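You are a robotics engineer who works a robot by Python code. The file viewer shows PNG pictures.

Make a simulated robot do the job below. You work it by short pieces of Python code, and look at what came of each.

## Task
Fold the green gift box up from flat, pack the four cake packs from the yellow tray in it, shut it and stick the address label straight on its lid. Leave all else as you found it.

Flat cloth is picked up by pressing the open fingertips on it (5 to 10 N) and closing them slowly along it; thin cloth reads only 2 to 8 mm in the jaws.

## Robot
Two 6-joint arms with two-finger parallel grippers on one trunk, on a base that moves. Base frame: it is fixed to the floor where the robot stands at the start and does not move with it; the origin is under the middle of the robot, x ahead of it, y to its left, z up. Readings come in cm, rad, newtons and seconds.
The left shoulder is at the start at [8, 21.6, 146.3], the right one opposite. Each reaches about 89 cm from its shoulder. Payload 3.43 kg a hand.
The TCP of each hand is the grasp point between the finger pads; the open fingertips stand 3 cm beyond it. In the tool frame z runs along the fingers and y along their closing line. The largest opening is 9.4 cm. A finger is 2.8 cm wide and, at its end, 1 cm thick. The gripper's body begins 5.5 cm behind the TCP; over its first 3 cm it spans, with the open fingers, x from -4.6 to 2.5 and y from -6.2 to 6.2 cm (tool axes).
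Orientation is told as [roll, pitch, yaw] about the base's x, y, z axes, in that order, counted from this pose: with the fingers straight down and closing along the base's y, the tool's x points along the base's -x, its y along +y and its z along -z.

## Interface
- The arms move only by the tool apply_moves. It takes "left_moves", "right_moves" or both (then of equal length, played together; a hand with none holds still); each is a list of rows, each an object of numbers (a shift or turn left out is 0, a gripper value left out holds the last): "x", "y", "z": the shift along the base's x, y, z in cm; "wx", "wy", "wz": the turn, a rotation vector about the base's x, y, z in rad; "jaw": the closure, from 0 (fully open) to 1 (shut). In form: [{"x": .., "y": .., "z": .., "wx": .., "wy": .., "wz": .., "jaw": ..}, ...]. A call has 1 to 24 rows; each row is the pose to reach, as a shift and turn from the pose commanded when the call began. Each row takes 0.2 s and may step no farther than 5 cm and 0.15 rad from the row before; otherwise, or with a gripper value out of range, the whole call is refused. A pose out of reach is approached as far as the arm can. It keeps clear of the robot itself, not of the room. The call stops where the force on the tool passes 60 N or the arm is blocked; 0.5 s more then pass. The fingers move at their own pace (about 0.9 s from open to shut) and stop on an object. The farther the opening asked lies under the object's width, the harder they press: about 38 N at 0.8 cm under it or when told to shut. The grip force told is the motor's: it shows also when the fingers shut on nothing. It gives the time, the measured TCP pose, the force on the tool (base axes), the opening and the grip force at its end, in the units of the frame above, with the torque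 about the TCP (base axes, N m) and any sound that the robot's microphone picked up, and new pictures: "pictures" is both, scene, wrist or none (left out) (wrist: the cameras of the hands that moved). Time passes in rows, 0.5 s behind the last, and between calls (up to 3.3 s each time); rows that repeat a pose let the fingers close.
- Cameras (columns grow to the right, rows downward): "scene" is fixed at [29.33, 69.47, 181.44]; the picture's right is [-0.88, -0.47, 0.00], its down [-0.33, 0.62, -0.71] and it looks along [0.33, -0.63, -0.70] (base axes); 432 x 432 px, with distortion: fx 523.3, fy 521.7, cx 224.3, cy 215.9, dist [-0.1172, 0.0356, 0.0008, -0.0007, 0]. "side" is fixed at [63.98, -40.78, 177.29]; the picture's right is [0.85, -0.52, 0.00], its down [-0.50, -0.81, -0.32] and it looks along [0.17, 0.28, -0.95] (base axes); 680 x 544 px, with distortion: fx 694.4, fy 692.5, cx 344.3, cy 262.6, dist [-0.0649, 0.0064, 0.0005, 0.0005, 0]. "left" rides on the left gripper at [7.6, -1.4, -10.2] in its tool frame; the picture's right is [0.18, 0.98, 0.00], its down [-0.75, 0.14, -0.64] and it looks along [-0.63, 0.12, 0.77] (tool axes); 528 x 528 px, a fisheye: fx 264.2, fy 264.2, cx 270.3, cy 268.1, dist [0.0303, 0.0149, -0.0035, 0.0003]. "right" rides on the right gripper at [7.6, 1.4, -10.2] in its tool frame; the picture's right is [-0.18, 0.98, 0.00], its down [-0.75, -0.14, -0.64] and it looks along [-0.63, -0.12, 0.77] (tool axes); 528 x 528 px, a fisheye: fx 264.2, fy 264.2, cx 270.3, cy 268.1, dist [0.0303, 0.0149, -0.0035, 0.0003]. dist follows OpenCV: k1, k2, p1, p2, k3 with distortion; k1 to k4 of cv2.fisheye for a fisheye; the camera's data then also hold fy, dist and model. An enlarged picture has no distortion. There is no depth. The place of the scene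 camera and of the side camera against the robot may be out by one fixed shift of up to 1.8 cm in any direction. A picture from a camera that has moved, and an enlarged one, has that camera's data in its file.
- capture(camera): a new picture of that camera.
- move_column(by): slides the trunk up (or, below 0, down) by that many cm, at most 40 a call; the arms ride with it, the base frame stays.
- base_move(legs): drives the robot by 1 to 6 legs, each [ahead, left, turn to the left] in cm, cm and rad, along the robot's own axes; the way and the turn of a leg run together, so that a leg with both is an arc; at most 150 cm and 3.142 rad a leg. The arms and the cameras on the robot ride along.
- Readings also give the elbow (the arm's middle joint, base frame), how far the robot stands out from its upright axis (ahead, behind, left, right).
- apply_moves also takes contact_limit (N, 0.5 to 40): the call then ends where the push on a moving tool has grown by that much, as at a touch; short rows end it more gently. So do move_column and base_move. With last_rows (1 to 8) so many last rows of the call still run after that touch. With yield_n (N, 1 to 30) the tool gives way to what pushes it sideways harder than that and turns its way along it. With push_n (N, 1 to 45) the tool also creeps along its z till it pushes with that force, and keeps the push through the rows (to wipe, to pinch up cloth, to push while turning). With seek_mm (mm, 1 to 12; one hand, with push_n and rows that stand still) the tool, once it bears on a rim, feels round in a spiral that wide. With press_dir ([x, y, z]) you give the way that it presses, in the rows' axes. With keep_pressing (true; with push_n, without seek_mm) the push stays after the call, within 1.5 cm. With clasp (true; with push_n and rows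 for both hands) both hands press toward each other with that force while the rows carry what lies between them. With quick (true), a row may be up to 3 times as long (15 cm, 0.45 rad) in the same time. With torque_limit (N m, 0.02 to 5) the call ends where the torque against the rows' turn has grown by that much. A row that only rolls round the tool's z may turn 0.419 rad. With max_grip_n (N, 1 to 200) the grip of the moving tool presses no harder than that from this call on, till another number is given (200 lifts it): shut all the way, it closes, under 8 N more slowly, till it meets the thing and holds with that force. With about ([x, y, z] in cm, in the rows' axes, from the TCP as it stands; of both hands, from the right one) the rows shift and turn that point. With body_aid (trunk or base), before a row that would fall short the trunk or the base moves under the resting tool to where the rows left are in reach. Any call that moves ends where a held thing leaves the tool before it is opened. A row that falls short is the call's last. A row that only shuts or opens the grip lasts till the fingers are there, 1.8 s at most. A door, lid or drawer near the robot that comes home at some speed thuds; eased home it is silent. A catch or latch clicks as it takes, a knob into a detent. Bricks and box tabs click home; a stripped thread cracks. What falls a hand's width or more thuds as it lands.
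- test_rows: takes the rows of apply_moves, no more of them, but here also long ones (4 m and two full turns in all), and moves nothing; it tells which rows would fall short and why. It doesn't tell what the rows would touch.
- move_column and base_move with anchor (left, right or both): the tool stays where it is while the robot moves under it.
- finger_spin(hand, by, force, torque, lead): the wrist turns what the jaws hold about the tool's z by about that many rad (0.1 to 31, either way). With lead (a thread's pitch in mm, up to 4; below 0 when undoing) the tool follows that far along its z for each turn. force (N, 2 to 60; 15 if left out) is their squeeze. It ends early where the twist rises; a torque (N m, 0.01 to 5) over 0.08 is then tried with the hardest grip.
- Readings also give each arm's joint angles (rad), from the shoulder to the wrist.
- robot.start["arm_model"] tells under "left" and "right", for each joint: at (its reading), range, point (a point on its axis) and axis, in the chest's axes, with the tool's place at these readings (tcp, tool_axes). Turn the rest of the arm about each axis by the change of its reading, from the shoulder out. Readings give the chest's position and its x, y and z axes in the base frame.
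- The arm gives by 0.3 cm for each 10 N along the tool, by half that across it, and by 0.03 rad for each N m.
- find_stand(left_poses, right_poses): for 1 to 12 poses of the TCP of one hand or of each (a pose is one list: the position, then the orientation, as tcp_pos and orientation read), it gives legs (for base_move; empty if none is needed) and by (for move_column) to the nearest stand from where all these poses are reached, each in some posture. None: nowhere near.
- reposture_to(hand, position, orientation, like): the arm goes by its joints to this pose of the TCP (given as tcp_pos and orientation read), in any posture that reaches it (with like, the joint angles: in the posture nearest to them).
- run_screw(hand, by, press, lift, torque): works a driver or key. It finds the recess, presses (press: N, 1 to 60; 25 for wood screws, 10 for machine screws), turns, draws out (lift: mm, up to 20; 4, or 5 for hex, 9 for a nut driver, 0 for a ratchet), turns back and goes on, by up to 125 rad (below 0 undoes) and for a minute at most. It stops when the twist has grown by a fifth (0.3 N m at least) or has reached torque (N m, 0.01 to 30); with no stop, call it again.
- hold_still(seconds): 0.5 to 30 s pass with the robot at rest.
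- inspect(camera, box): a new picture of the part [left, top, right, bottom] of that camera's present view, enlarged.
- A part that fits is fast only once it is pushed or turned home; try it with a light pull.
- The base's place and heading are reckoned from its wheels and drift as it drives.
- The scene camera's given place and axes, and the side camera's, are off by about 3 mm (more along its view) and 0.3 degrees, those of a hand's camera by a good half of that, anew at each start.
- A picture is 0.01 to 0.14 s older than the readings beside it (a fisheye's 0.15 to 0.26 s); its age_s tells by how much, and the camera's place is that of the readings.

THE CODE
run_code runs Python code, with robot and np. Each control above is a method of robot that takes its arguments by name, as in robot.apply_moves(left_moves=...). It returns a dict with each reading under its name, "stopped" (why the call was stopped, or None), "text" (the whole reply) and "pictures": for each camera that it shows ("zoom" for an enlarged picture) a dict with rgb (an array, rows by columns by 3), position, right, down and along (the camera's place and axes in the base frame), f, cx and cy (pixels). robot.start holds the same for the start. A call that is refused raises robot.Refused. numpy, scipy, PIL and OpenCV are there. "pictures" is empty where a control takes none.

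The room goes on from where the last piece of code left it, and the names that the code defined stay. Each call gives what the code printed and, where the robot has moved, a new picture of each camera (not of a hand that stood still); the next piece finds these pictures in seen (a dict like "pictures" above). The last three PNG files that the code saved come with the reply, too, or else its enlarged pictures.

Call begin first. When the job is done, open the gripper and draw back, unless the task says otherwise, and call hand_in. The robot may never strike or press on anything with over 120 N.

Request:
begin()

```text
The code runs in /workdir/runs/start0.
time_s: 0.0
left_tcp_pos: [52.44, 20.13, 101.32]
left_orientation: [0.0, 0.0, 0.001]
left_contact_force: [0.7, -0.4, -0.2]
left_moment: [0.0, 0.0, -0.03]
left_opening: 9.4
left_grip_force: 0.1
left_joint angles: [-0.03, 0.288, 0.0, 1.691, 0.0, -1.981, 0.03]
left_elbow: [22.07, 21.53, 112.83]
right_tcp_pos: [58.27, -23.58, 100.88]
right_orientation: [0.0, -0.002, 0.0]
right_contact_force: [-0.7, 0.0, 0.9]
right_moment: [0.03, -0.02, -0.04]
right_opening: 9.4
right_grip_force: 0.0
right_joint angles: [0.04, 0.445, 0.0, 1.44, 0.0, -1.883, -0.04]
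right_elbow: [26.91, -22.41, 115.32]
trunk travel left (down, up): [-79.5, 4.5]
robot x, y, heading: [0.14, -0.12, -0.002]
stands out: [62.9, 33.2, 30.4, 30.5]
chest position: [0.15, 0.08, 146.3]
chest axes: [[1.0, 0.0, -0.0003], [0.0, 1.0, 0.0], [0.0003, 0.0, 1.0]]
at 0 s; pictures: scene, right, left, side
```

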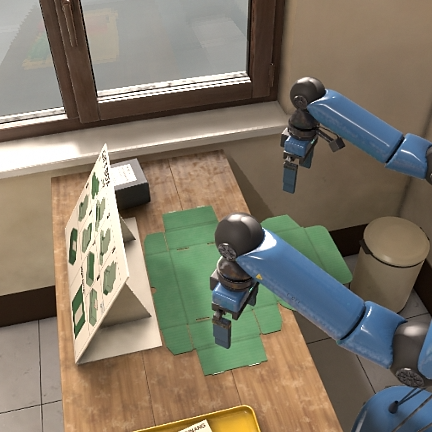

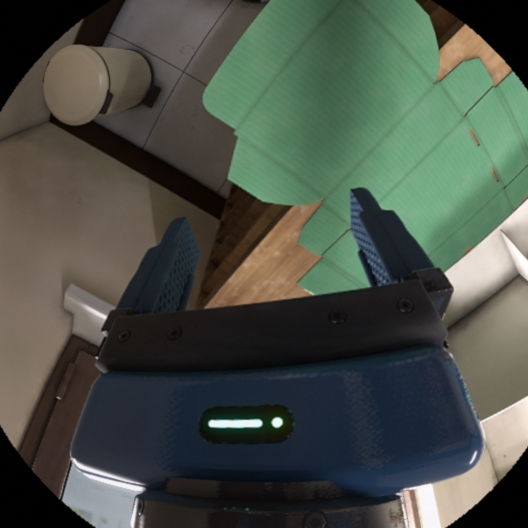

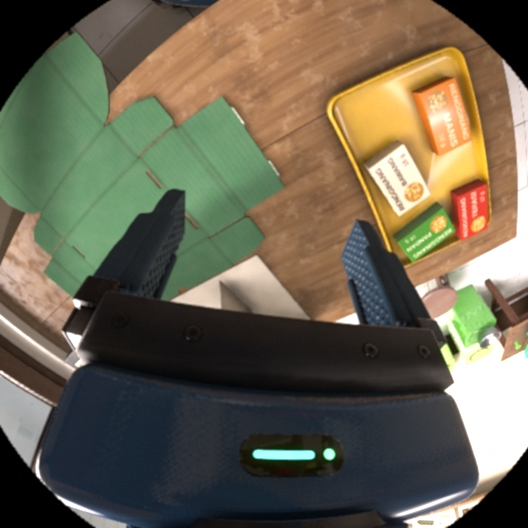

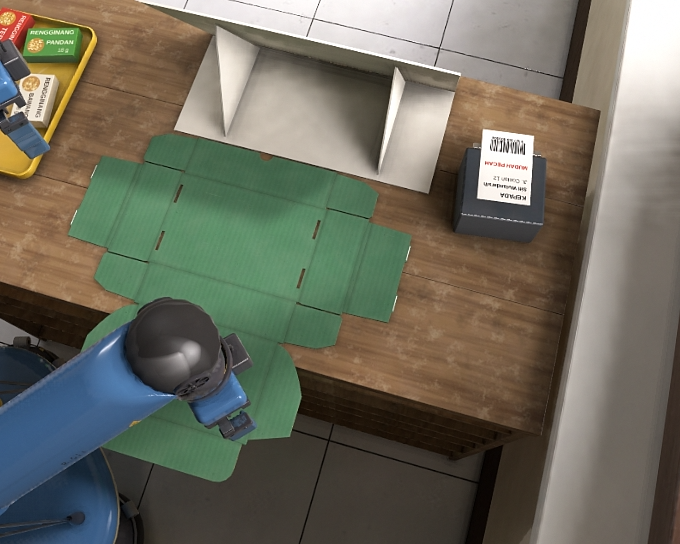

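```python
print(robot.start.keys())
print(robot.start['arm_model'])
from PIL import Image
def save(p,name,scale=1):
    im=Image.fromarray(p['rgb'] if isinstance(p,dict) else p)
    if scale!=1: im=im.resize((int(im.width*scale),int(im.height*scale)),Image.LANCZOS)
    im.save(name)
r=robot.inspect(camera='scene',box=[40,135,170,365]); print(r['text'])
save(r['pictures']['zoom'],'a.png')
r=robot.inspect(camera='side',box=[50,110,430,490])
save(r['pictures']['zoom'],'b.png')
r=robot.inspect(camera='side',box=[430,110,570,250])
save(r['pictures']['zoom'],'c.png')
for k,p in robot.start['pictures'].items():
    print(k,{a:b for a,b in p.items() if a!='rgb'})
```

```text
dict_keys(['stopped', 'text', 'time_s', 'left_tcp_pos', 'left_orientation', 'left_contact_force', 'left_moment', 'left_opening', 'left_grip_force', 'left_joint angles', 'left_elbow', 'right_tcp_pos', 'right_orientation', 'right_contact_force', 'right_moment', 'right_opening', 'right_grip_force', 'right_joint angles', 'right_elbow', 'trunk travel left (down, up)', 'robot x, y, heading', 'stands out', 'chest position', 'chest axes', 'pictures', 'arm_model'])
{'left': {'at': [-0.02985, 0.28885, 0.0, 1.69175, 0.0, -1.9806, 0.02985], 'range': [[-1.8675, 1.8675], [-1.15192, 2.16421], [0.0, 0.0], [0.03491, 2.56563], [-2.86234, 2.86234], [-2.00713, 2.00713], [-3.00197, 3.00197]], 'point': [[7.96, 21.56, 10.21], [7.96, 21.56, 0.02], [11.06, 21.47, -10.4], [21.84, 21.15, -33.66], [32.63, 20.83, -33.0], [52.42, 20.24, -24.39], [52.42, 20.24, -31.39]], 'axis': [[-0.0003, 0.0, 1.0], [-0.0298, -0.9996, 0.0], [0.0, 0.0, 0.0], [-0.0298, -0.9996, 0.0], [-0.9167, 0.0273, -0.3987], [-0.0298, -0.9996, 0.0], [-0.0003, 0.0, 1.0]], 'slides': [False, False, False, False, False, False, False], 'tcp': [52.43, 20.24, -44.89], 'tool_axes':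 [[-1.0, 0.0, -0.0003], [0.0, 1.0, 0.0], [0.0003, 0.0, -1.0]]}, 'right': {'at': [0.04032, 0.44419, 0.0, 1.4392, -0.00017, -1.88338, -0.04049], 'range': [[-1.8675, 1.8675], [-1.15192, 2.16421], [0.0, 0.0], [0.03491, 2.56563], [-2.86234, 2.86234], [-2.00713, 2.00713], [-3.00197, 3.00197]], 'point': [[7.96, -21.56, 10.21], [7.96, -21.56, 0.02], [12.63, -21.75, -9.79], [26.87, -22.32, -31.11], [37.67, -22.76, -31.5], [58.2, -23.59, -24.85], [58.2, -23.59, -31.85]], 'axis': [[0.0003, 0.0, -1.0], [-0.0403, -0.9992, 0.0], [0.0, 0.0, 0.0], [-0.0403, -0.9992, 0.0], [0.9507, -0.0384, 0.3078], [-0.0404, -0.9992, 0.0001], [0.0003, -0.0001, -1.0]], 'slides': [False, False, False, False, False, False, False], 'tcp': [58.21, -23.59, -45.35], 'tool_axes': [[-1.0, -0.0001, -0.0003], [-0.0001, 1.0, -0.0001], [0.0003, -0.0001, -1.0]]}}
1.83 times; it has an f, cx and cy of its own
scene {'position': array([ 29.33,  69.47, 181.44]), 'right': array([-0.8843, -0.467 ,  0.    ]), 'down': array([-0.3289,  0.6228, -0.7099]), 'along': array([ 0.3315, -0.6278, -0.7043]), 'f': 523.3, 'cx': 224.3, 'cy': 215.9, 'fy': 521.7, 'dist': array([-0.1172,  0.0356,  0.0008, -0.0007,  0.    ]), 'model': 'radial', 'age_s': 0.019}
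right {'position': array([ 50.52, -22.09, 111.22]), 'right': array([ 0.1841,  0.9829, -0.    ]), 'down': array([ 0.7537, -0.1411,  0.6419]), 'along': array([ 0.631 , -0.1182, -0.7667]), 'f': 264.2, 'cx': 270.3, 'cy': 268.1, 'fy': 264.2, 'dist': array([ 0.0303,  0.0149, -0.0035,  0.0003]), 'model': 'fisheye', 'age_s': 0.199}
left {'position': array([ 44.86,  18.75, 111.54]), 'right': array([-1.847e-01,  9.828e-01, -9.000e-04]), 'down': array([0.7538, 0.1422, 0.6416]), 'along': array([ 0.6307,  0.1178, -0.7671]), 'f': 264.2, 'cx': 270.3, 'cy': 268.1, 'fy': 264.2, 'dist': array([ 0.0303,  0.0149, -0.0035,  0.0003]), 'model': 'fisheye', 'age_s': 0.203}
side {'position': array([ 63.98, -40.78, 177.29]), 'right': array([ 0.8516, -0.5242,  0.    ]), 'down': array([-0.4959, -0.8058, -0.3236]), 'along': array([ 0.1696,  0.2756, -0.9462]), 'f': 694.4, 'cx': 344.3, 'cy': 262.6, 'fy': 692.5, 'dist': array([-0.0649,  0.0064,  0.0005,  0.0005,  0.    ]), 'model': 'radial', 'age_s': 0.051}
at 0 s; pictures: a.png, b.png, c.png
```

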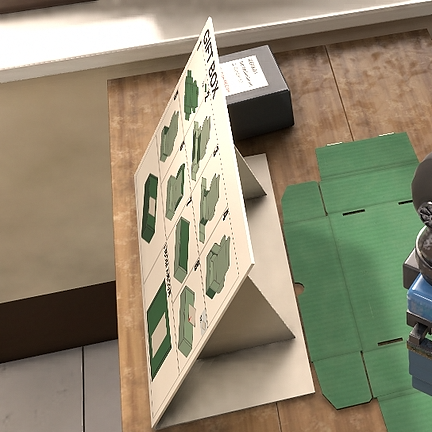

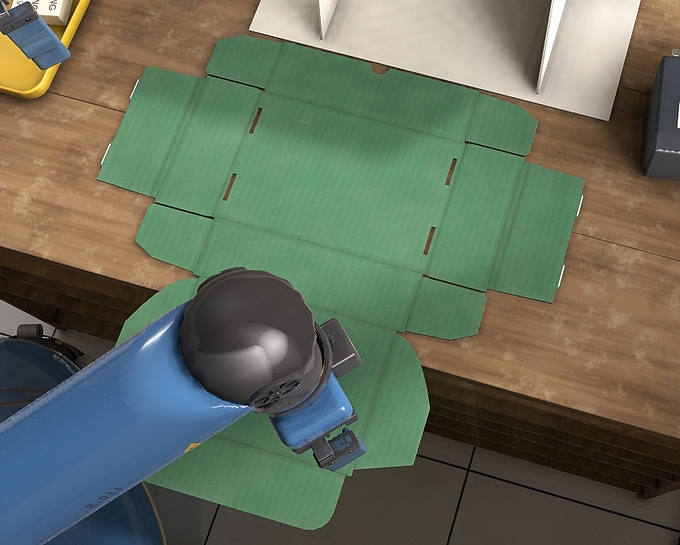

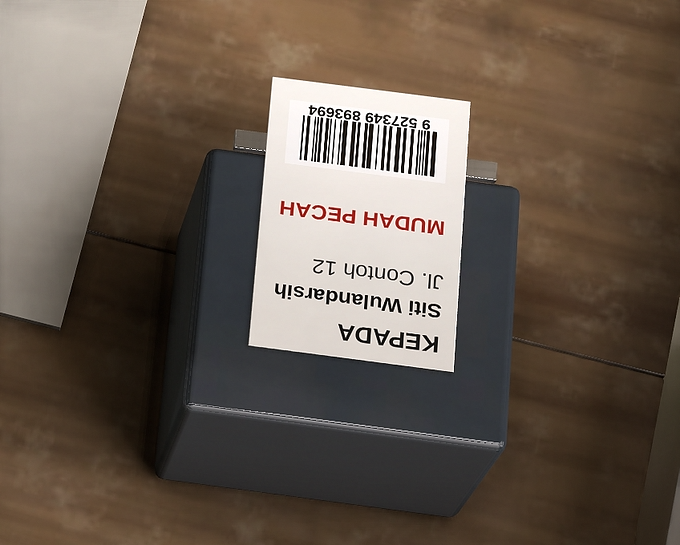

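```python
import cv2
def ray(p,u,v):
    m=p.get('model')
    if m=='fisheye':
        K=np.array([[p['f'],0,p['cx']],[0,p.get('fy',p['f']),p['cy']],[0,0,1]])
        xd=(u-p['cx'])/p['f']; yd=(v-p['cy'])/p.get('fy',p['f'])
        rd=np.hypot(xd,yd); th=rd; k=p['dist']
        for _ in range(20):
            th=rd/(1+k[0]*th**2+k[1]*th**4+k[2]*th**6+k[3]*th**8)
        s=np.sin(th)/max(rd,1e-9)
        d=xd*s*p['right']+yd*s*p['down']+np.cos(th)*p['along']
    else:
        if m=='radial':
            K=np.array([[p['f'],0,p['cx']],[0,p.get('fy',p['f']),p['cy']],[0,0,1]])
            x,y=cv2.undistortPoints(np.array([[[u,v]]],float),K,np.array(p['dist']))[0,0]
        else:
            x=(u-p['cx'])/p['f']; y=(v-p['cy'])/p.get('fy',p['f'])
        d=x*np.array(p['right'])+y*np.array(p['down'])+np.array(p['along'])
    return np.array(p['position'],float),d/np.linalg.norm(d)
def proj(p,P):
    P=np.asarray(P,float); sh=P.shape[:-1]
    Q=P.reshape(-1,3)-p['position']
    X=Q@p['right'];Y=Q@p['down'];Z=Q@p['along']
    m=p.get('model')
    if m=='fisheye':
        r=np.hypot(X,Y); th=np.arctan2(r,Z);k=p['dist']
        td=th*(1+k[0]*th**2+k[1]*th**4+k[2]*th**6+k[3]*th**8)
        x=X/np.maximum(r,1e-9)*td;y=Y/np.maximum(r,1e-9)*td
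    else:
        x=X/Z;y=Y/Z
        if m=='radial':
            k1,k2,p1,p2,k3=p['dist'];r2=x*x+y*y;c=1+k1*r2+k2*r2**2+k3*r2**3
            x,y=x*c+2*p1*x*y+p2*(r2+2*x*x), y*c+p1*(r2+2*y*y)+2*p2*x*y
    return np.stack([x*p['f']+p['cx'],y*p.get('fy',p['f'])+p['cy']],-1).reshape(*sh,2)
def onz(p,u,v,z):
    o,d=ray(p,u,v); return o+d*(z-o[2])/d[2]
def tri(*obs):
    A=np.zeros((3,3));b=np.zeros(3);R=[]
    for p,u,v in obs:
        o,d=ray(p,u,v);M=np.eye(3)-np.outer(d,d);A+=M;b+=M@o;R.append((M,o))
    X=np.linalg.solve(A,b)
    return X,[round(float(np.linalg.norm(M@(X-o))),2) for M,o in R]
np.set_printoptions(precision=2,suppress=True,linewidth=150)
z0=robot.inspect(camera='scene',box=[40,135,170,365])['pictures']['zoom']
print({a:b for a,b in z0.items() if a!='rgb'})
c=[(209,17),(253,262),(152,430),(134,174)]
# rays for a homography
rs=[ray(z0,*q)[1] for q in c]
parts=[]
for y in [140,185,230,275,300]:
    parts.append(robot.inspect(camera='scene',box=[60,y,132,y+72])['pictures']['zoom'])
W,H=1400,1000
Hm=cv2.getPerspectiveTransform(np.float32([(20,20),(W-20,20),(W-20,H-20),(20,H-20)]),np.float32(c))
uu,vv=np.meshgrid(np.arange(W),np.arange(H))
q=cv2.perspectiveTransform(np.stack([uu,vv],-1).astype(np.float32),Hm)
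D=((q[...,0:1]-z0['cx'])/z0['f'])*z0['right']+((q[...,1:2]-z0['cy'])/z0['f'])*z0['down']+z0['along']
P=z0['position']+100*D
acc=np.zeros((H,W,3));wt=np.zeros((H,W,1))
for p in parts:
    uv=proj(p,P).astype(np.float32)
    h,w=p['rgb'].shape[:2]
    m=((uv[...,0]>1)&(uv[...,0]<w-2)&(uv[...,1]>1)&(uv[...,1]<h-2))[...,None]
    acc+=m*cv2.remap(p['rgb'],uv[...,0],uv[...,1],cv2.INTER_CUBIC);wt+=m
save((acc/np.maximum(wt,1)).astype(np.uint8),'a.png')
```

```text
{'position': array([ 29.33,  69.47, 181.44]), 'right': array([-0.88, -0.47,  0.  ]), 'down': array([-0.33,  0.62, -0.71]), 'along': array([ 0.33, -0.63, -0.7 ]), 'f': 959.7, 'cx': 429.5, 'cy': 151.3, 'age_s': 0.019}
at 0 s; pictures: a.png
```

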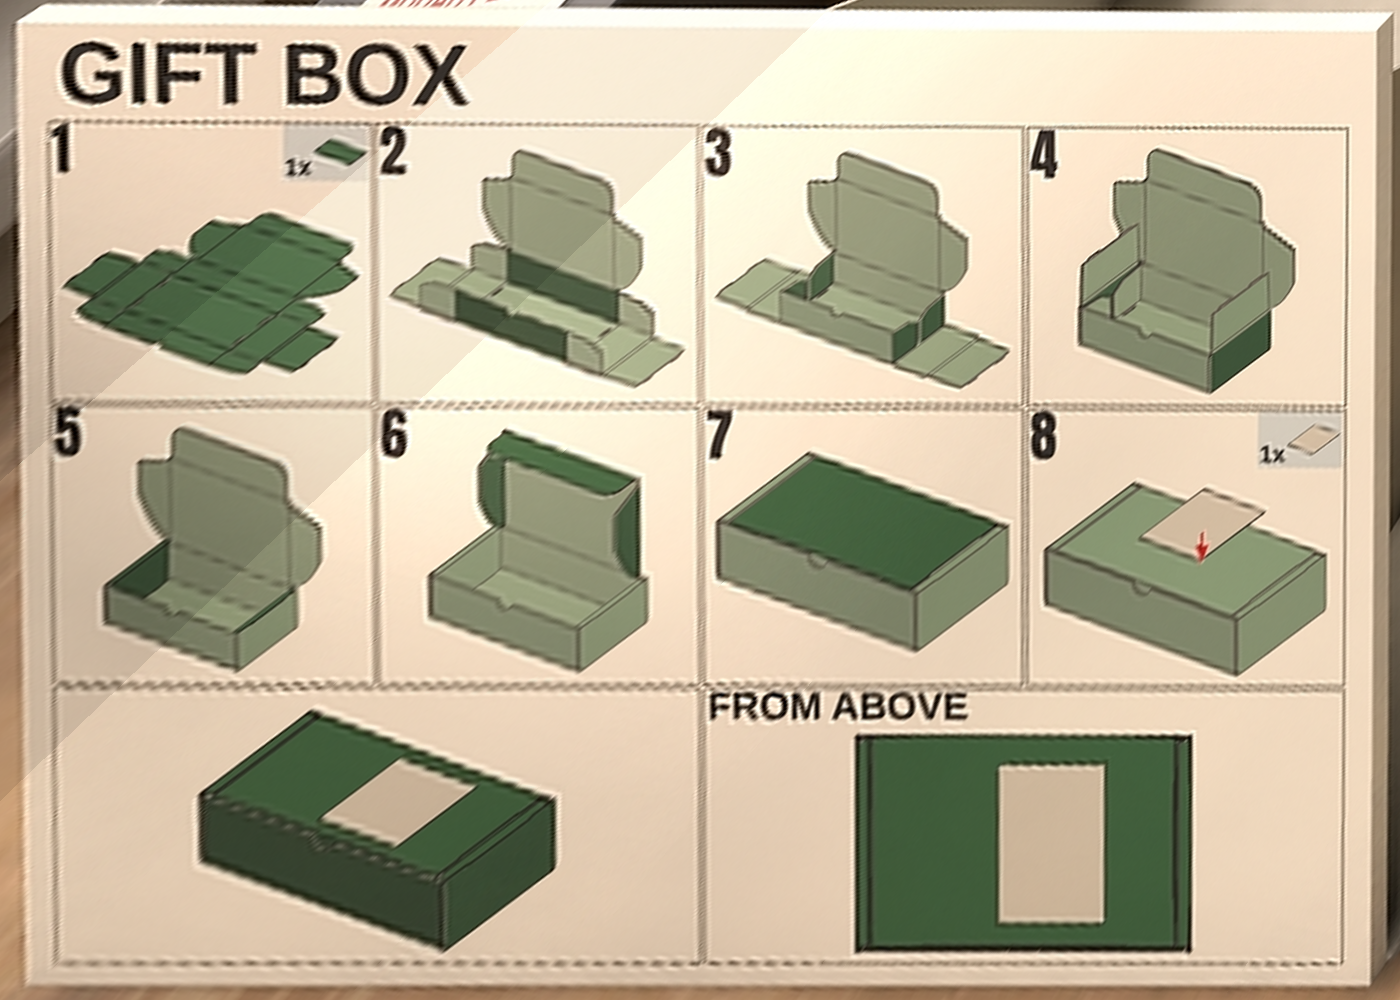

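```python
save((acc/np.maximum(wt,1)).astype(np.uint8),'card.png')
from scipy.spatial.transform import Rotation as Rot
R0=np.diag([-1.,1.,-1.])
S=dict(robot.start)
def upd(r):
    for k,v in r.items():
        if k not in('pictures','text'): S[k]=v
    return r
def pos(h): return np.array(S[h+'_tcp_pos'],float)
def ori(h): return Rot.from_euler('xyz',S[h+'_orientation']).as_matrix()@R0
def rpy(R): return Rot.from_matrix(R@R0.T).as_euler('xyz')
def brief(r):
    s=f"t={r['time_s']} stop={r['stopped']}"
    for h in('left','right'):
        if h+'_tcp_pos' in r:
            s+=f"\n {h[0]} p={np.array(r[h+'_tcp_pos'])} o={np.array(r[h+'_orientation'])} F={np.array(r[h+'_contact_force'])} M={np.array(r[h+'_moment'])} op={r[h+'_opening']} g={r[h+'_grip_force']}"
    for l in r['text'].split('\n'):
        if 'sound' in l.lower() or 'click' in l.lower() or 'short' in l.lower(): s+='\n '+l
    print(s)
r=robot.test_rows(left_moves=[dict(x=-8,y=18,z=8)],right_moves=[dict(x=-15,y=-28,z=8)]);print(r['text'])
n=8
r=upd(robot.apply_moves(left_moves=[dict(x=-8*(i+1)/n,y=18*(i+1)/n,z=8*(i+1)/n) for i in range(n)],right_moves=[dict(x=-15*(i+1)/n,y=-22*(i+1)/n,z=8*(i+1)/n) for i in range(n)]))
print(r['text'])
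```

```text
left hand would fall short: row 1 (row 1: joint 5 at its end (1 is at the shoulder); short by 19.0 cm and 0.0 rad; no clear posture reaches the last pose from here; it does with the base -20.0 cm ahead and 0.0 to the left; it does with the tool turned by [0.367, -0.367, 0.0] rad about the base axes; with body_aid the robot looks for a place from which the rows are in reach)
right hand would fall short: row 1 (row 1: joint 5 at its end (1 is at the shoulder); short by 21.8 cm and 0.0 rad; no clear posture reaches the last pose from here; it does with the base -7.1 cm ahead and 7.1 to the left; it does with the tool turned by [0.0, -0.262, 0.0] rad about the base axes; with body_aid the robot looks for a place from which the rows are in reach)
time_s: 1.2
left_tcp_pos: [51.72, 22.13, 102.3]
left_orientation: [0.0, 0.0, 0.001]
left_contact_force: [-0.3, 0.4, -0.1]
left_moment: [0.01, -0.01, -0.04]
left_opening: 9.4
left_grip_force: 0.1
left_joint angles: [0.012, 0.276, 0.0, 1.737, 0.0, -2.014, -0.012]
left_elbow: [21.37, 21.59, 112.28]
left hand out of reach, approached as far as the arm can: row 1 (row 1: joint 5 at its end (1 is at the shoulder); short by 0.5 cm and 0.0 rad)
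right_tcp_pos: [56.21, -26.29, 101.93]
right_orientation: [0.0, -0.002, 0.0]
right_contact_force: [0.0, -0.1, -0.6]
right_moment: [-0.02, 0.0, -0.01]
right_opening: 9.4
right_grip_force: 0.1
right_joint angles: [0.098, 0.401, 0.0, 1.541, 0.0, -1.943, -0.098]
right_elbow: [25.36, -23.25, 114.44]
left joints allow a turn about the tool's z of: [2.967, -2.967]
right joints allow a turn about the tool's z of: [2.967, -2.793]
trunk travel left (down, up): [-79.5, 4.5]
robot x, y, heading: [0.15, -0.12, -0.002]
stands out: [60.9, 33.2, 30.4, 32.5]
chest position: [0.14, 0.08, 146.3]
chest axes: [[1.0, 0.0, -0.0002], [0.0, 1.0, 0.0], [0.0002, 0.0, 1.0]]
at 1 s; pictures: scene, right, left, side, card.png
```

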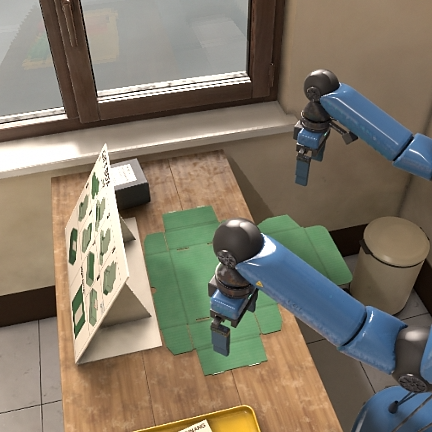

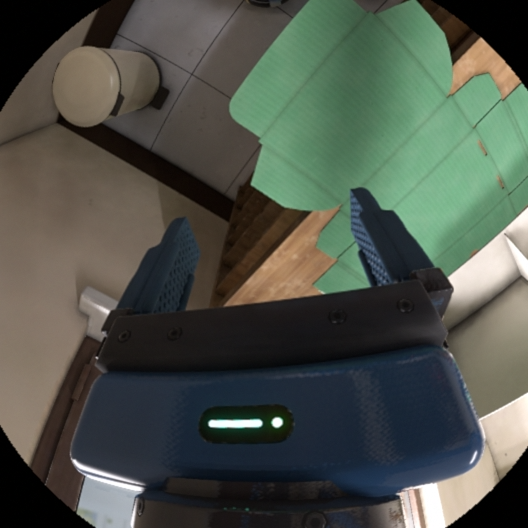

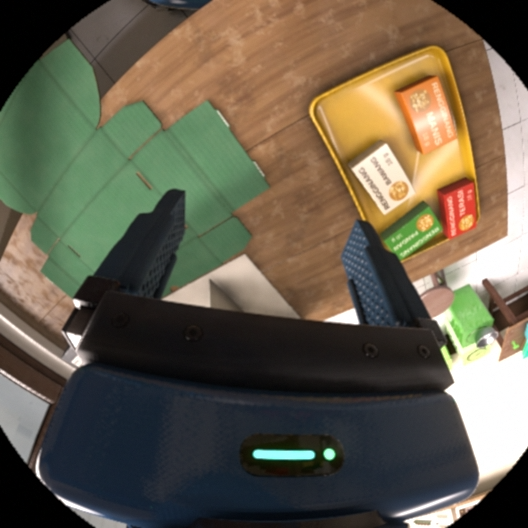

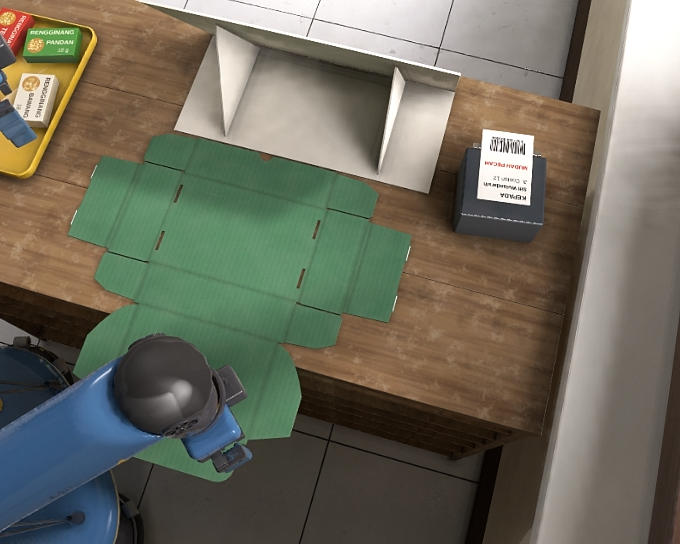

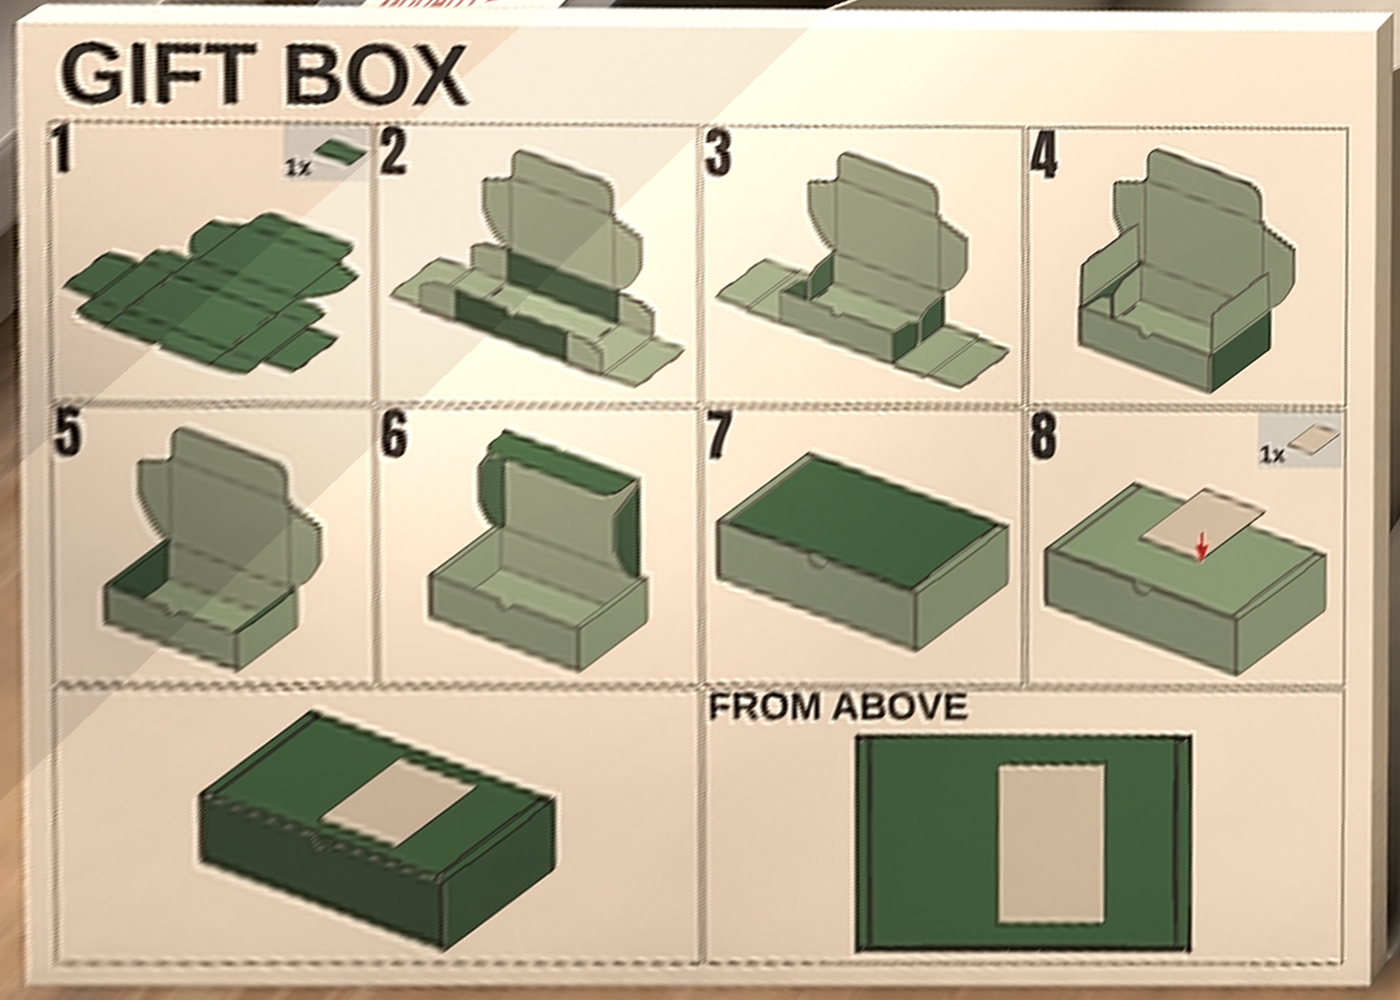

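```python
sc,sd,wl,wr=seen['scene'],seen['side'],seen['left'],seen['right']
print(tri((sc,205,375),(sd,102,156),(wl,269,187)))
print(tri((sc,268,361),(sd,69,235),(wl,208,100)))
print(tri((sc,163,215),(sd,411,235)))
print(tri((sc,211,205),(sd,390,322)))
print('tray',tri((sd,26,178),(wl,312,104)))
print('table',tri((sc,222,150),(sd,541,433)),tri((sc,52,178),(sd,599,111)))
def ortho(p,z,x0,x1,y0,y1,s,frame=None,grid=5,interp=cv2.INTER_LINEAR):
    # image up = +x(frame), left = +y(frame)
    H=int((x1-x0)*s);W=int((y1-y0)*s)
    xx=x1-(np.arange(H)+.5)/s; yy=y1-(np.arange(W)+.5)/s
    X,Y=np.meshgrid(xx,yy,indexing='ij')
    P=np.stack([X,Y,np.full_like(X,z)],-1)
    if frame is not None: P=frame(P)
    uv=proj(p,P).astype(np.float32)
    im=cv2.remap(p['rgb'],uv[...,0],uv[...,1],interp)
    if grid:
        ov=im.copy()
        for x in np.arange(np.ceil(x0/grid)*grid,x1,grid):
            r_=int((x1-x)*s);cv2.line(ov,(0,r_),(W,r_),(255,255,0),1)
        for y in np.arange(np.ceil(y0/grid)*grid,y1,grid):
            c_=int((y1-y)*s);cv2.line(ov,(c_,0),(c_,H),(255,255,0),1)
        im=(0.75*im+0.25*ov).astype(np.uint8)
        for x in np.arange(np.ceil(x0/grid)*grid,x1,grid):
            cv2.putText(im,f'{x:g}',(2,int((x1-x)*s)-2),0,0.4,(255,255,0),1)
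        for y in np.arange(np.ceil(y0/grid)*grid,y1,grid):
            cv2.putText(im,f'{y:g}',(int((y1-y)*s)+2,12),0,0.4,(255,255,0),1)
    return im
```

```text
(array([58.11, 23.13, 79.28]), [0.33, 0.15, 0.41])
(array([47.84, 13.73, 79.09]), [0.13, 0.17, 0.29])
(array([ 92.46, -13.79,  79.48]), [0.06, 0.06])
(array([ 82.5 , -23.48,  79.56]), [0.15, 0.15])
tray (array([46.04, 25.9 , 79.7 ]), [0.15, 0.15])
table (array([ 91.88, -47.81,  79.17]), [0.19, 0.19]) (array([130.94, -11.6 ,  79.32]), [0.21, 0.21])
at 1 s; pictures: none, as the robot has not moved
```

```python
save(ortho(sd,79.4,20,135,-55,60,9,grid=10),'a.png')
save(ortho(wl,79.4,10,125,-40,75,9,grid=10),'b.png')
```

```text
at 1 s; pictures: a.png, b.png
```

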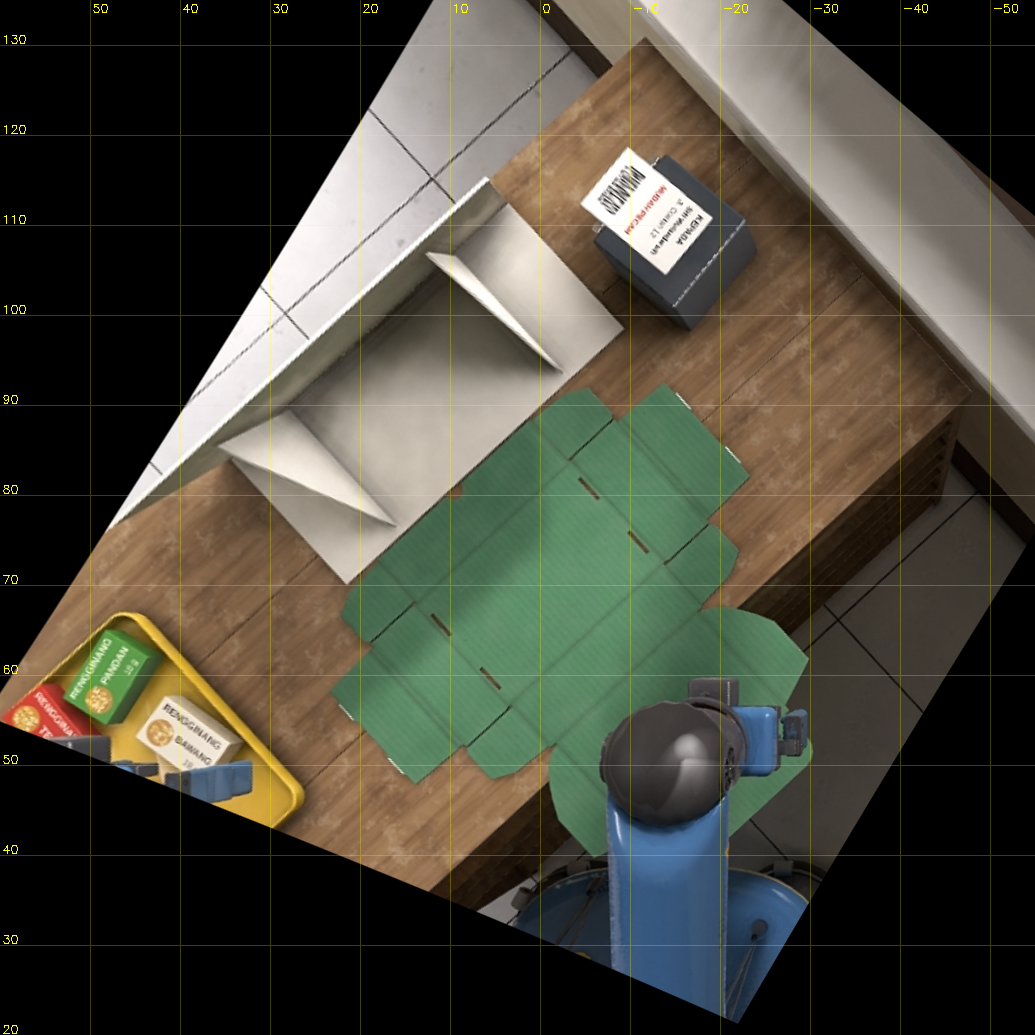

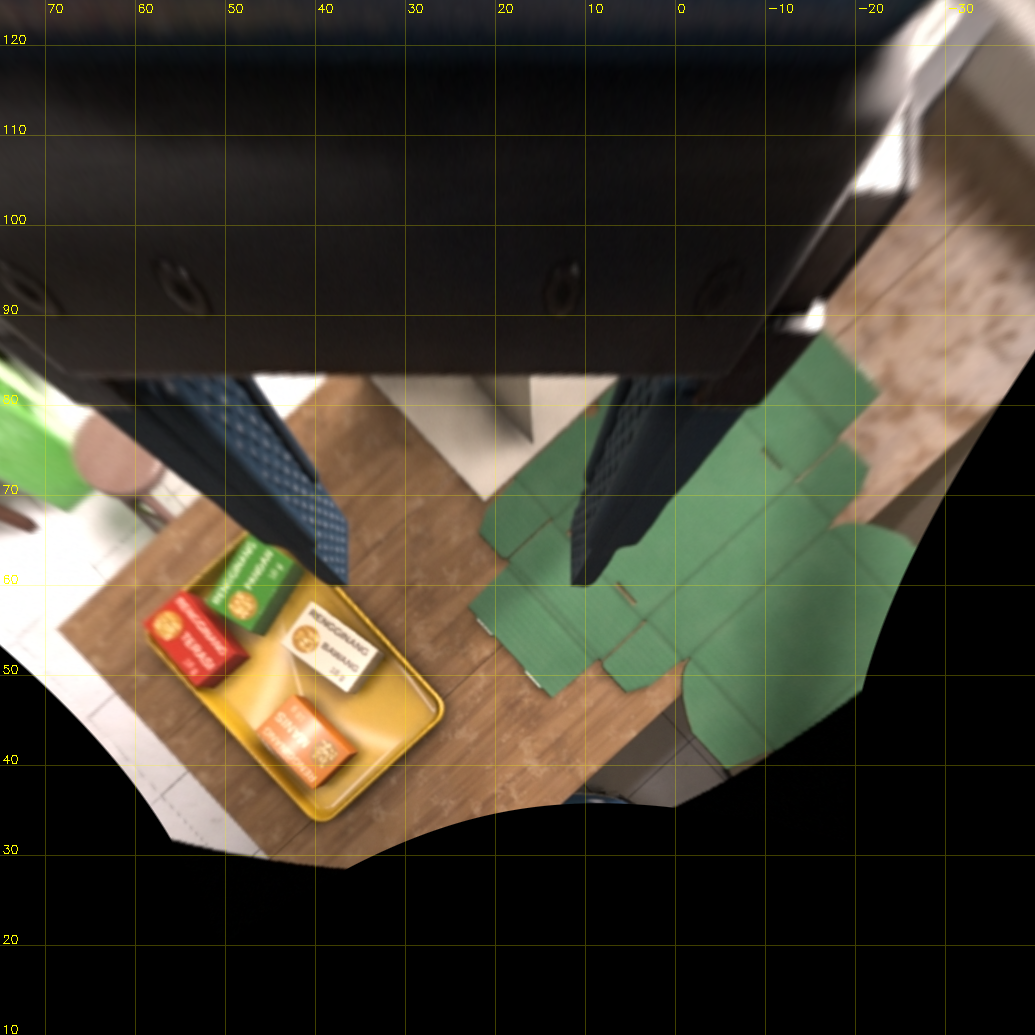

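```python
class Frame:
    def __init__(s,o,yaw):
        s.o=np.array(o,float);s.yaw=yaw;s.R=Rot.from_euler('z',yaw).as_matrix()
    def __call__(s,P): return np.asarray(P,float)@s.R.T+s.o
    def inv(s,P): return (np.asarray(P,float)-s.o)@s.R
B=Frame([69.8,0.2,0],np.radians(42.5))
zs=robot.inspect(camera='side',box=[50,110,430,490])['pictures']['zoom']
save(ortho(zs,79.4,-40,18,-29,29,22,frame=B,grid=5,interp=cv2.INTER_CUBIC),'a.png')
zc=robot.inspect(camera='scene',box=[135,170,365,400])['pictures']['zoom']
save(ortho(zc,79.4,-40,18,-29,29,18,frame=B,grid=5,interp=cv2.INTER_CUBIC),'b.png')
print('bin',B.inv(onz(sc,393,240,30)),B.inv(onz(sc,393,240,40)), tri((sc,393,240),(wr,84,87)))
print(B.inv([0,0,0]))
```

```text
bin [-83.13 -39.12  30.  ] [-76.52 -31.36  40.  ] (array([ 34.27, -73.88,  41.12]), [0.39, 0.39])
[-51.6   47.01   0.  ]
at 1 s; pictures: a.png, b.png
```

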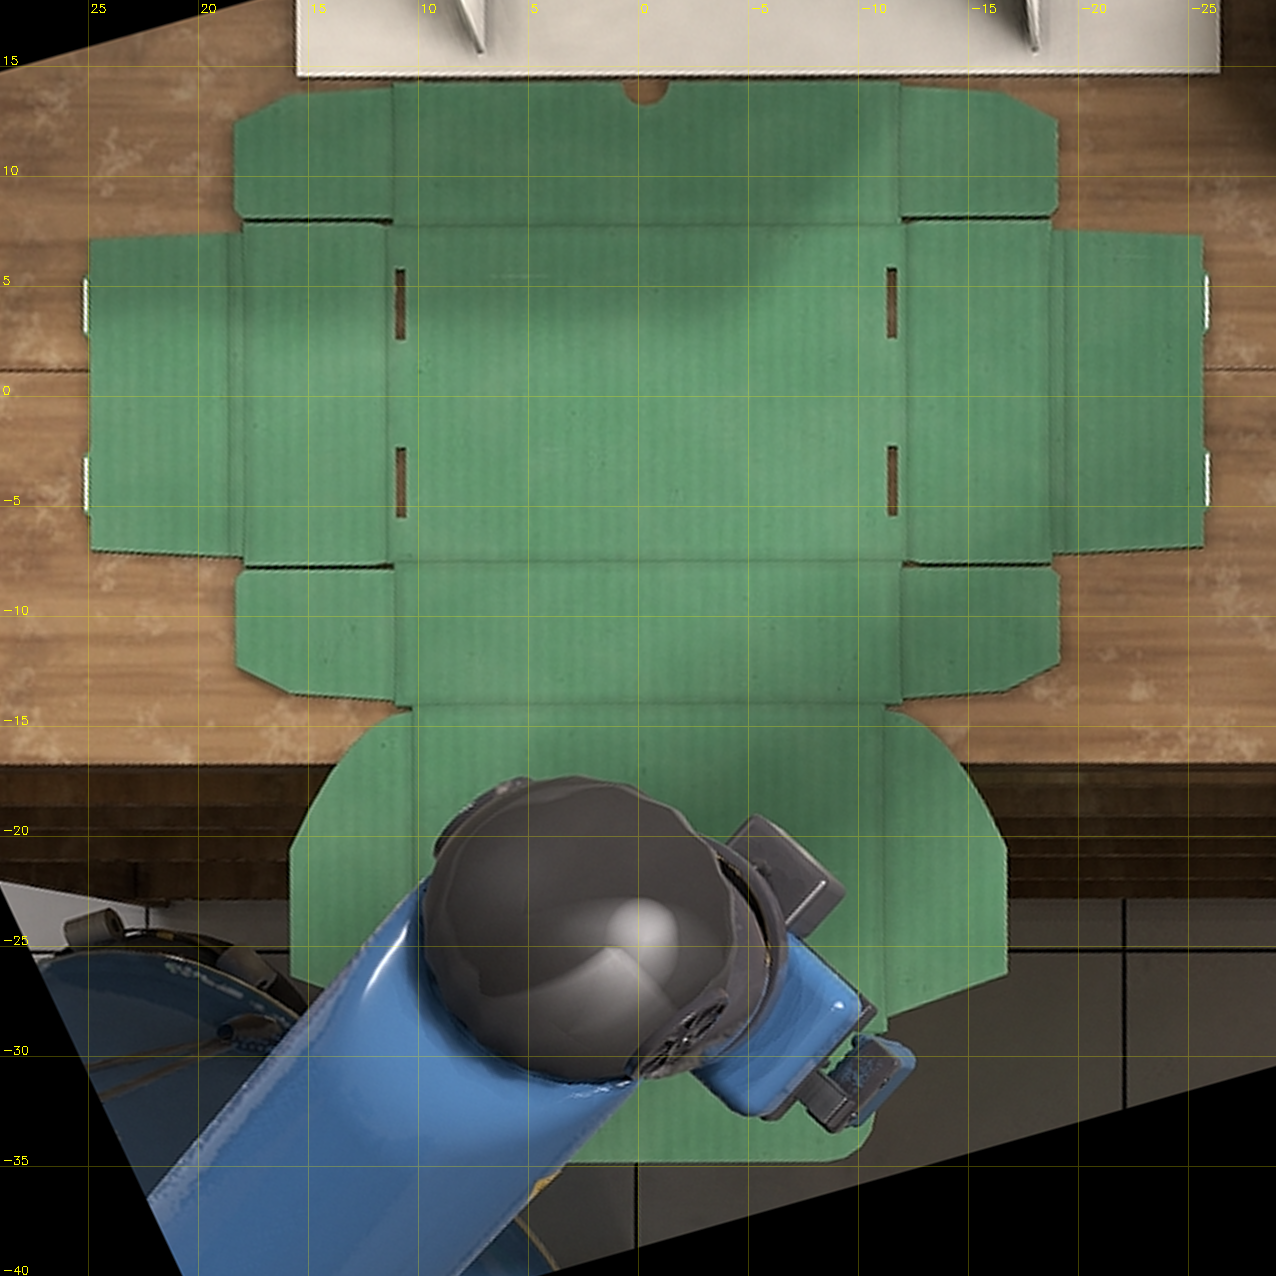

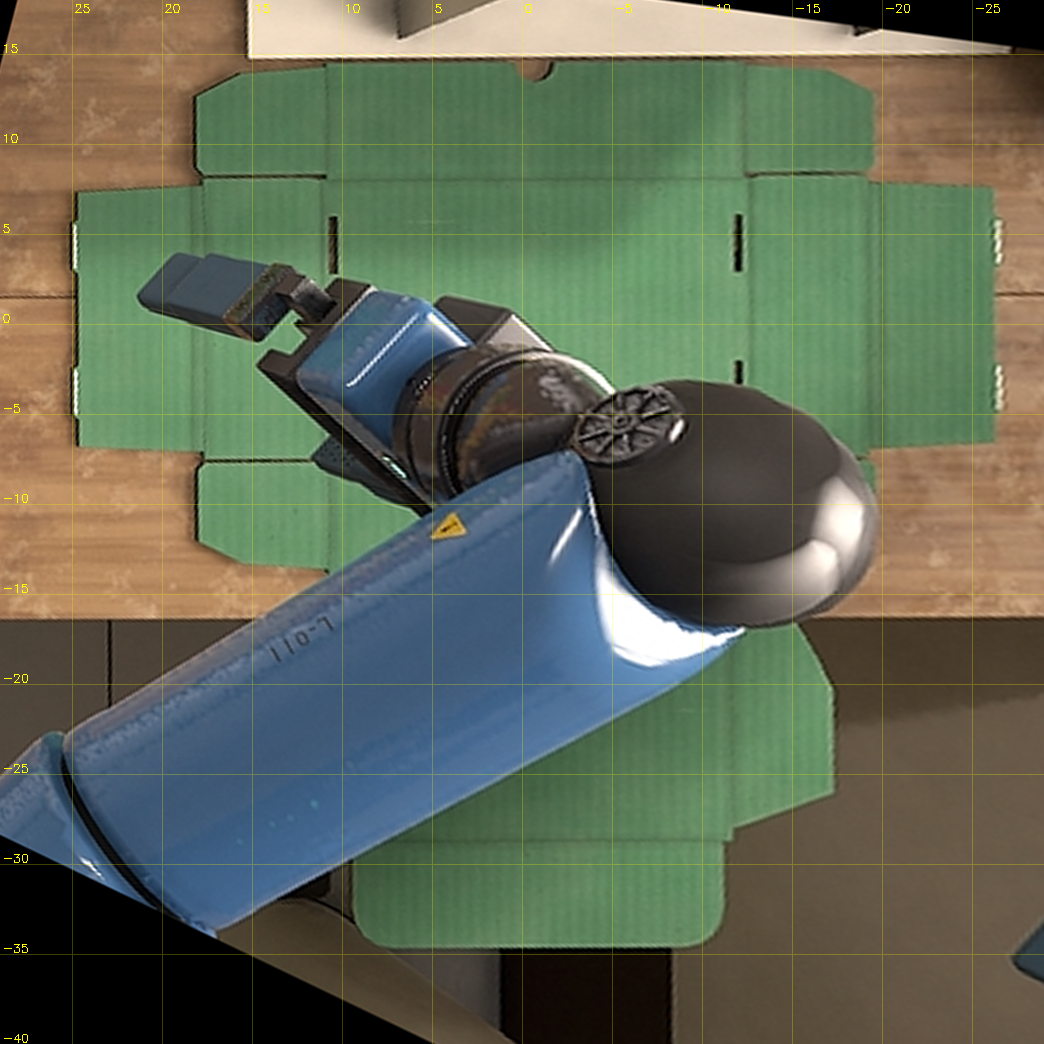

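```python
AM=robot.start['arm_model']
def chest():
    return np.array(S['chest position'],float),np.array(S['chest axes'],float).T
def fk(h,q,full=False):
    m=AM[h];R=np.eye(3);t=np.zeros(3);pts=[];axs=[]
    for i in range(7):
        a=np.array(m['axis'][i],float);p=np.array(m['point'][i],float)
        pts.append(R@p+t);axs.append(R@a)
        if i==2: continue
        Ri=Rot.from_rotvec(a/np.linalg.norm(a)*(q[i]-m['at'][i])).as_matrix()
        t=R@(p-Ri@p)+t;R=R@Ri
    P=R@np.array(m['tcp'])+t;T=R@np.array(m['tool_axes']).T
    return (P,T,np.array(pts),np.array(axs)) if full else (P,T)
def ik(h,P,T,q0=None,ch=None,it=60):
    c,C=ch if ch is not None else chest()
    P=C.T@(np.array(P)-c);T=C.T@T
    q=np.array(S[h+'_joint angles'] if q0 is None else q0,float)
    rg=np.array(AM[h]['range'])
    for _ in range(it):
        p,t,pts,axs=fk(h,q,True)
        e=np.r_[(P-p)/30,Rot.from_matrix(T@t.T).as_rotvec()]
        if np.linalg.norm(e)<1e-4:break
        J=np.array([np.r_[np.cross(axs[i],p-pts[i])/30,axs[i]] for i in range(7)]).T
        dq=J.T@np.linalg.solve(J@J.T+1e-3*np.eye(6),e)
        dq*=min(1,0.4/max(abs(dq).max(),1e-9))
        q=np.clip(q+dq,rg[:,0],rg[:,1])
    return q,np.linalg.norm(e)*30,pts@C.T+c
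for h in('left','right'):
    p,t=fk(h,S[h+'_joint angles']);c,C=chest();print(C@p+c,pos(h))
z1=robot.inspect(camera='scene',box=[290,190,432,432])['pictures']['zoom'];save(z1,'a.png')
z2=robot.inspect(camera='right',box=[20,0,330,240])['pictures']['zoom'];save(z2,'b.png')
save(ortho(sd,15,-110,-10,-50,90,7,frame=B,grid=10),'c.png')
```

```text
[ 51.81  22.17 102.21] [ 51.72  22.13 102.3 ]
[ 56.35 -26.22 101.98] [ 56.21 -26.29 101.93]
at 1 s; pictures: a.png, b.png, c.png
```

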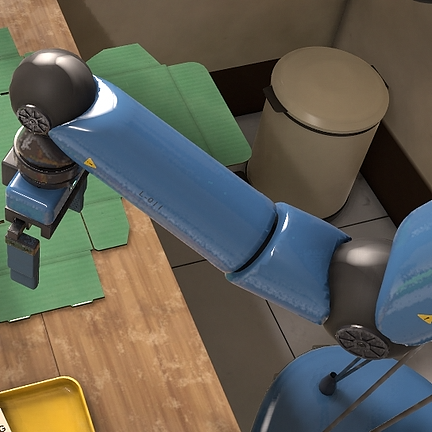

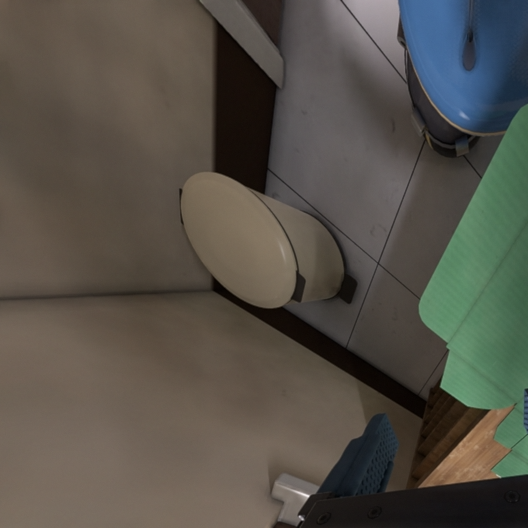

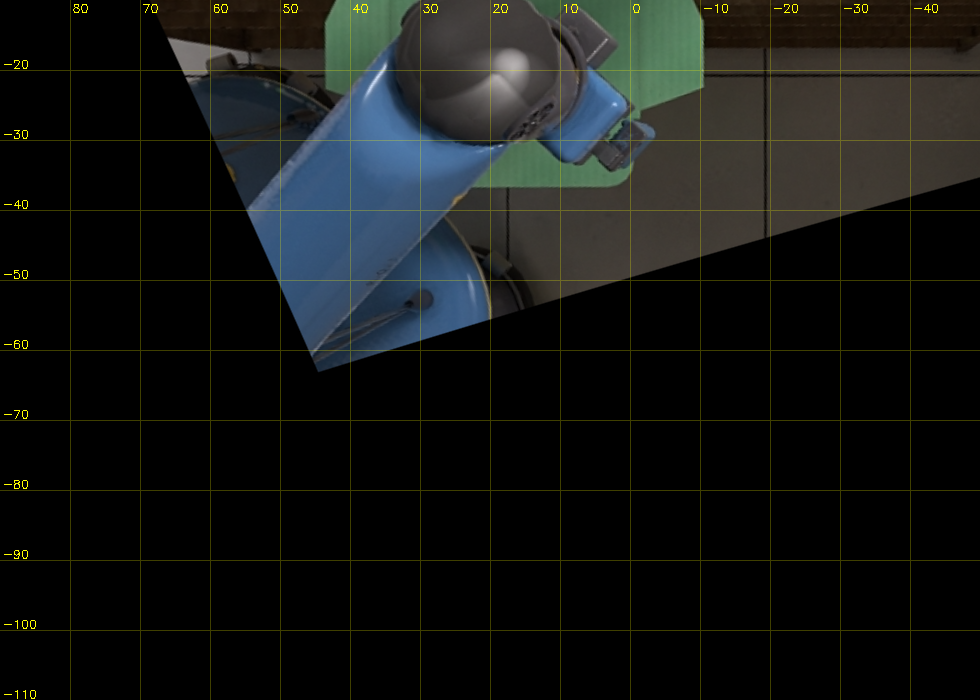

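```python
for q in [(268,172),(280,95),(345,348),(420,415),(355,283),(350,300),(343,275),(445,155),(468,150)]:
    print(q,B.inv(onz(z2,*q,0)))
for q in [(183,215),(210,173),(298,275),(275,308),(240,240)]:
    print(q,B.inv(onz(z2,*q,41)))
for q in [(270,75),(388,95),(330,47),(330,135)]:
    print(q,B.inv(onz(z1,*q,41)))
save(ortho(wr,0,-130,-10,-80,80,6,frame=B,grid=10),'a.png')
save(ortho(sc,0,-130,-10,-80,80,6,frame=B,grid=10),'b.png')
```

```text
(268, 172) [-97.47 -19.75   0.  ]
(280, 95) [-96.74  -2.32   0.  ]
(345, 348) [-60.01 -57.05   0.  ]
(420, 415) [-12.43 -66.64   0.  ]
(355, 283) [-64.85 -30.24   0.  ]
(350, 300) [-64.55 -37.04   0.  ]
(343, 275) [-69.6  -30.69   0.  ]
(445, 155) [-53.37  17.52   0.  ]
(468, 150) [-48.17  22.6    0.  ]
(183, 215) [-88.11 -32.28  41.  ]
(210, 173) [-83.32 -21.4   41.  ]
(298, 275) [-65.23 -27.89  41.  ]
(275, 308) [-68.78 -39.24  41.  ]
(240, 240) [-77.57 -29.29  41.  ]
(270, 75) [-66.56 -36.77  41.  ]
(388, 95) [-88.03 -25.18  41.  ]
(330, 47) [-83.14 -41.24  41.  ]
(330, 135) [-71.   -18.42  41.  ]
at 1 s; pictures: a.png, b.png
```

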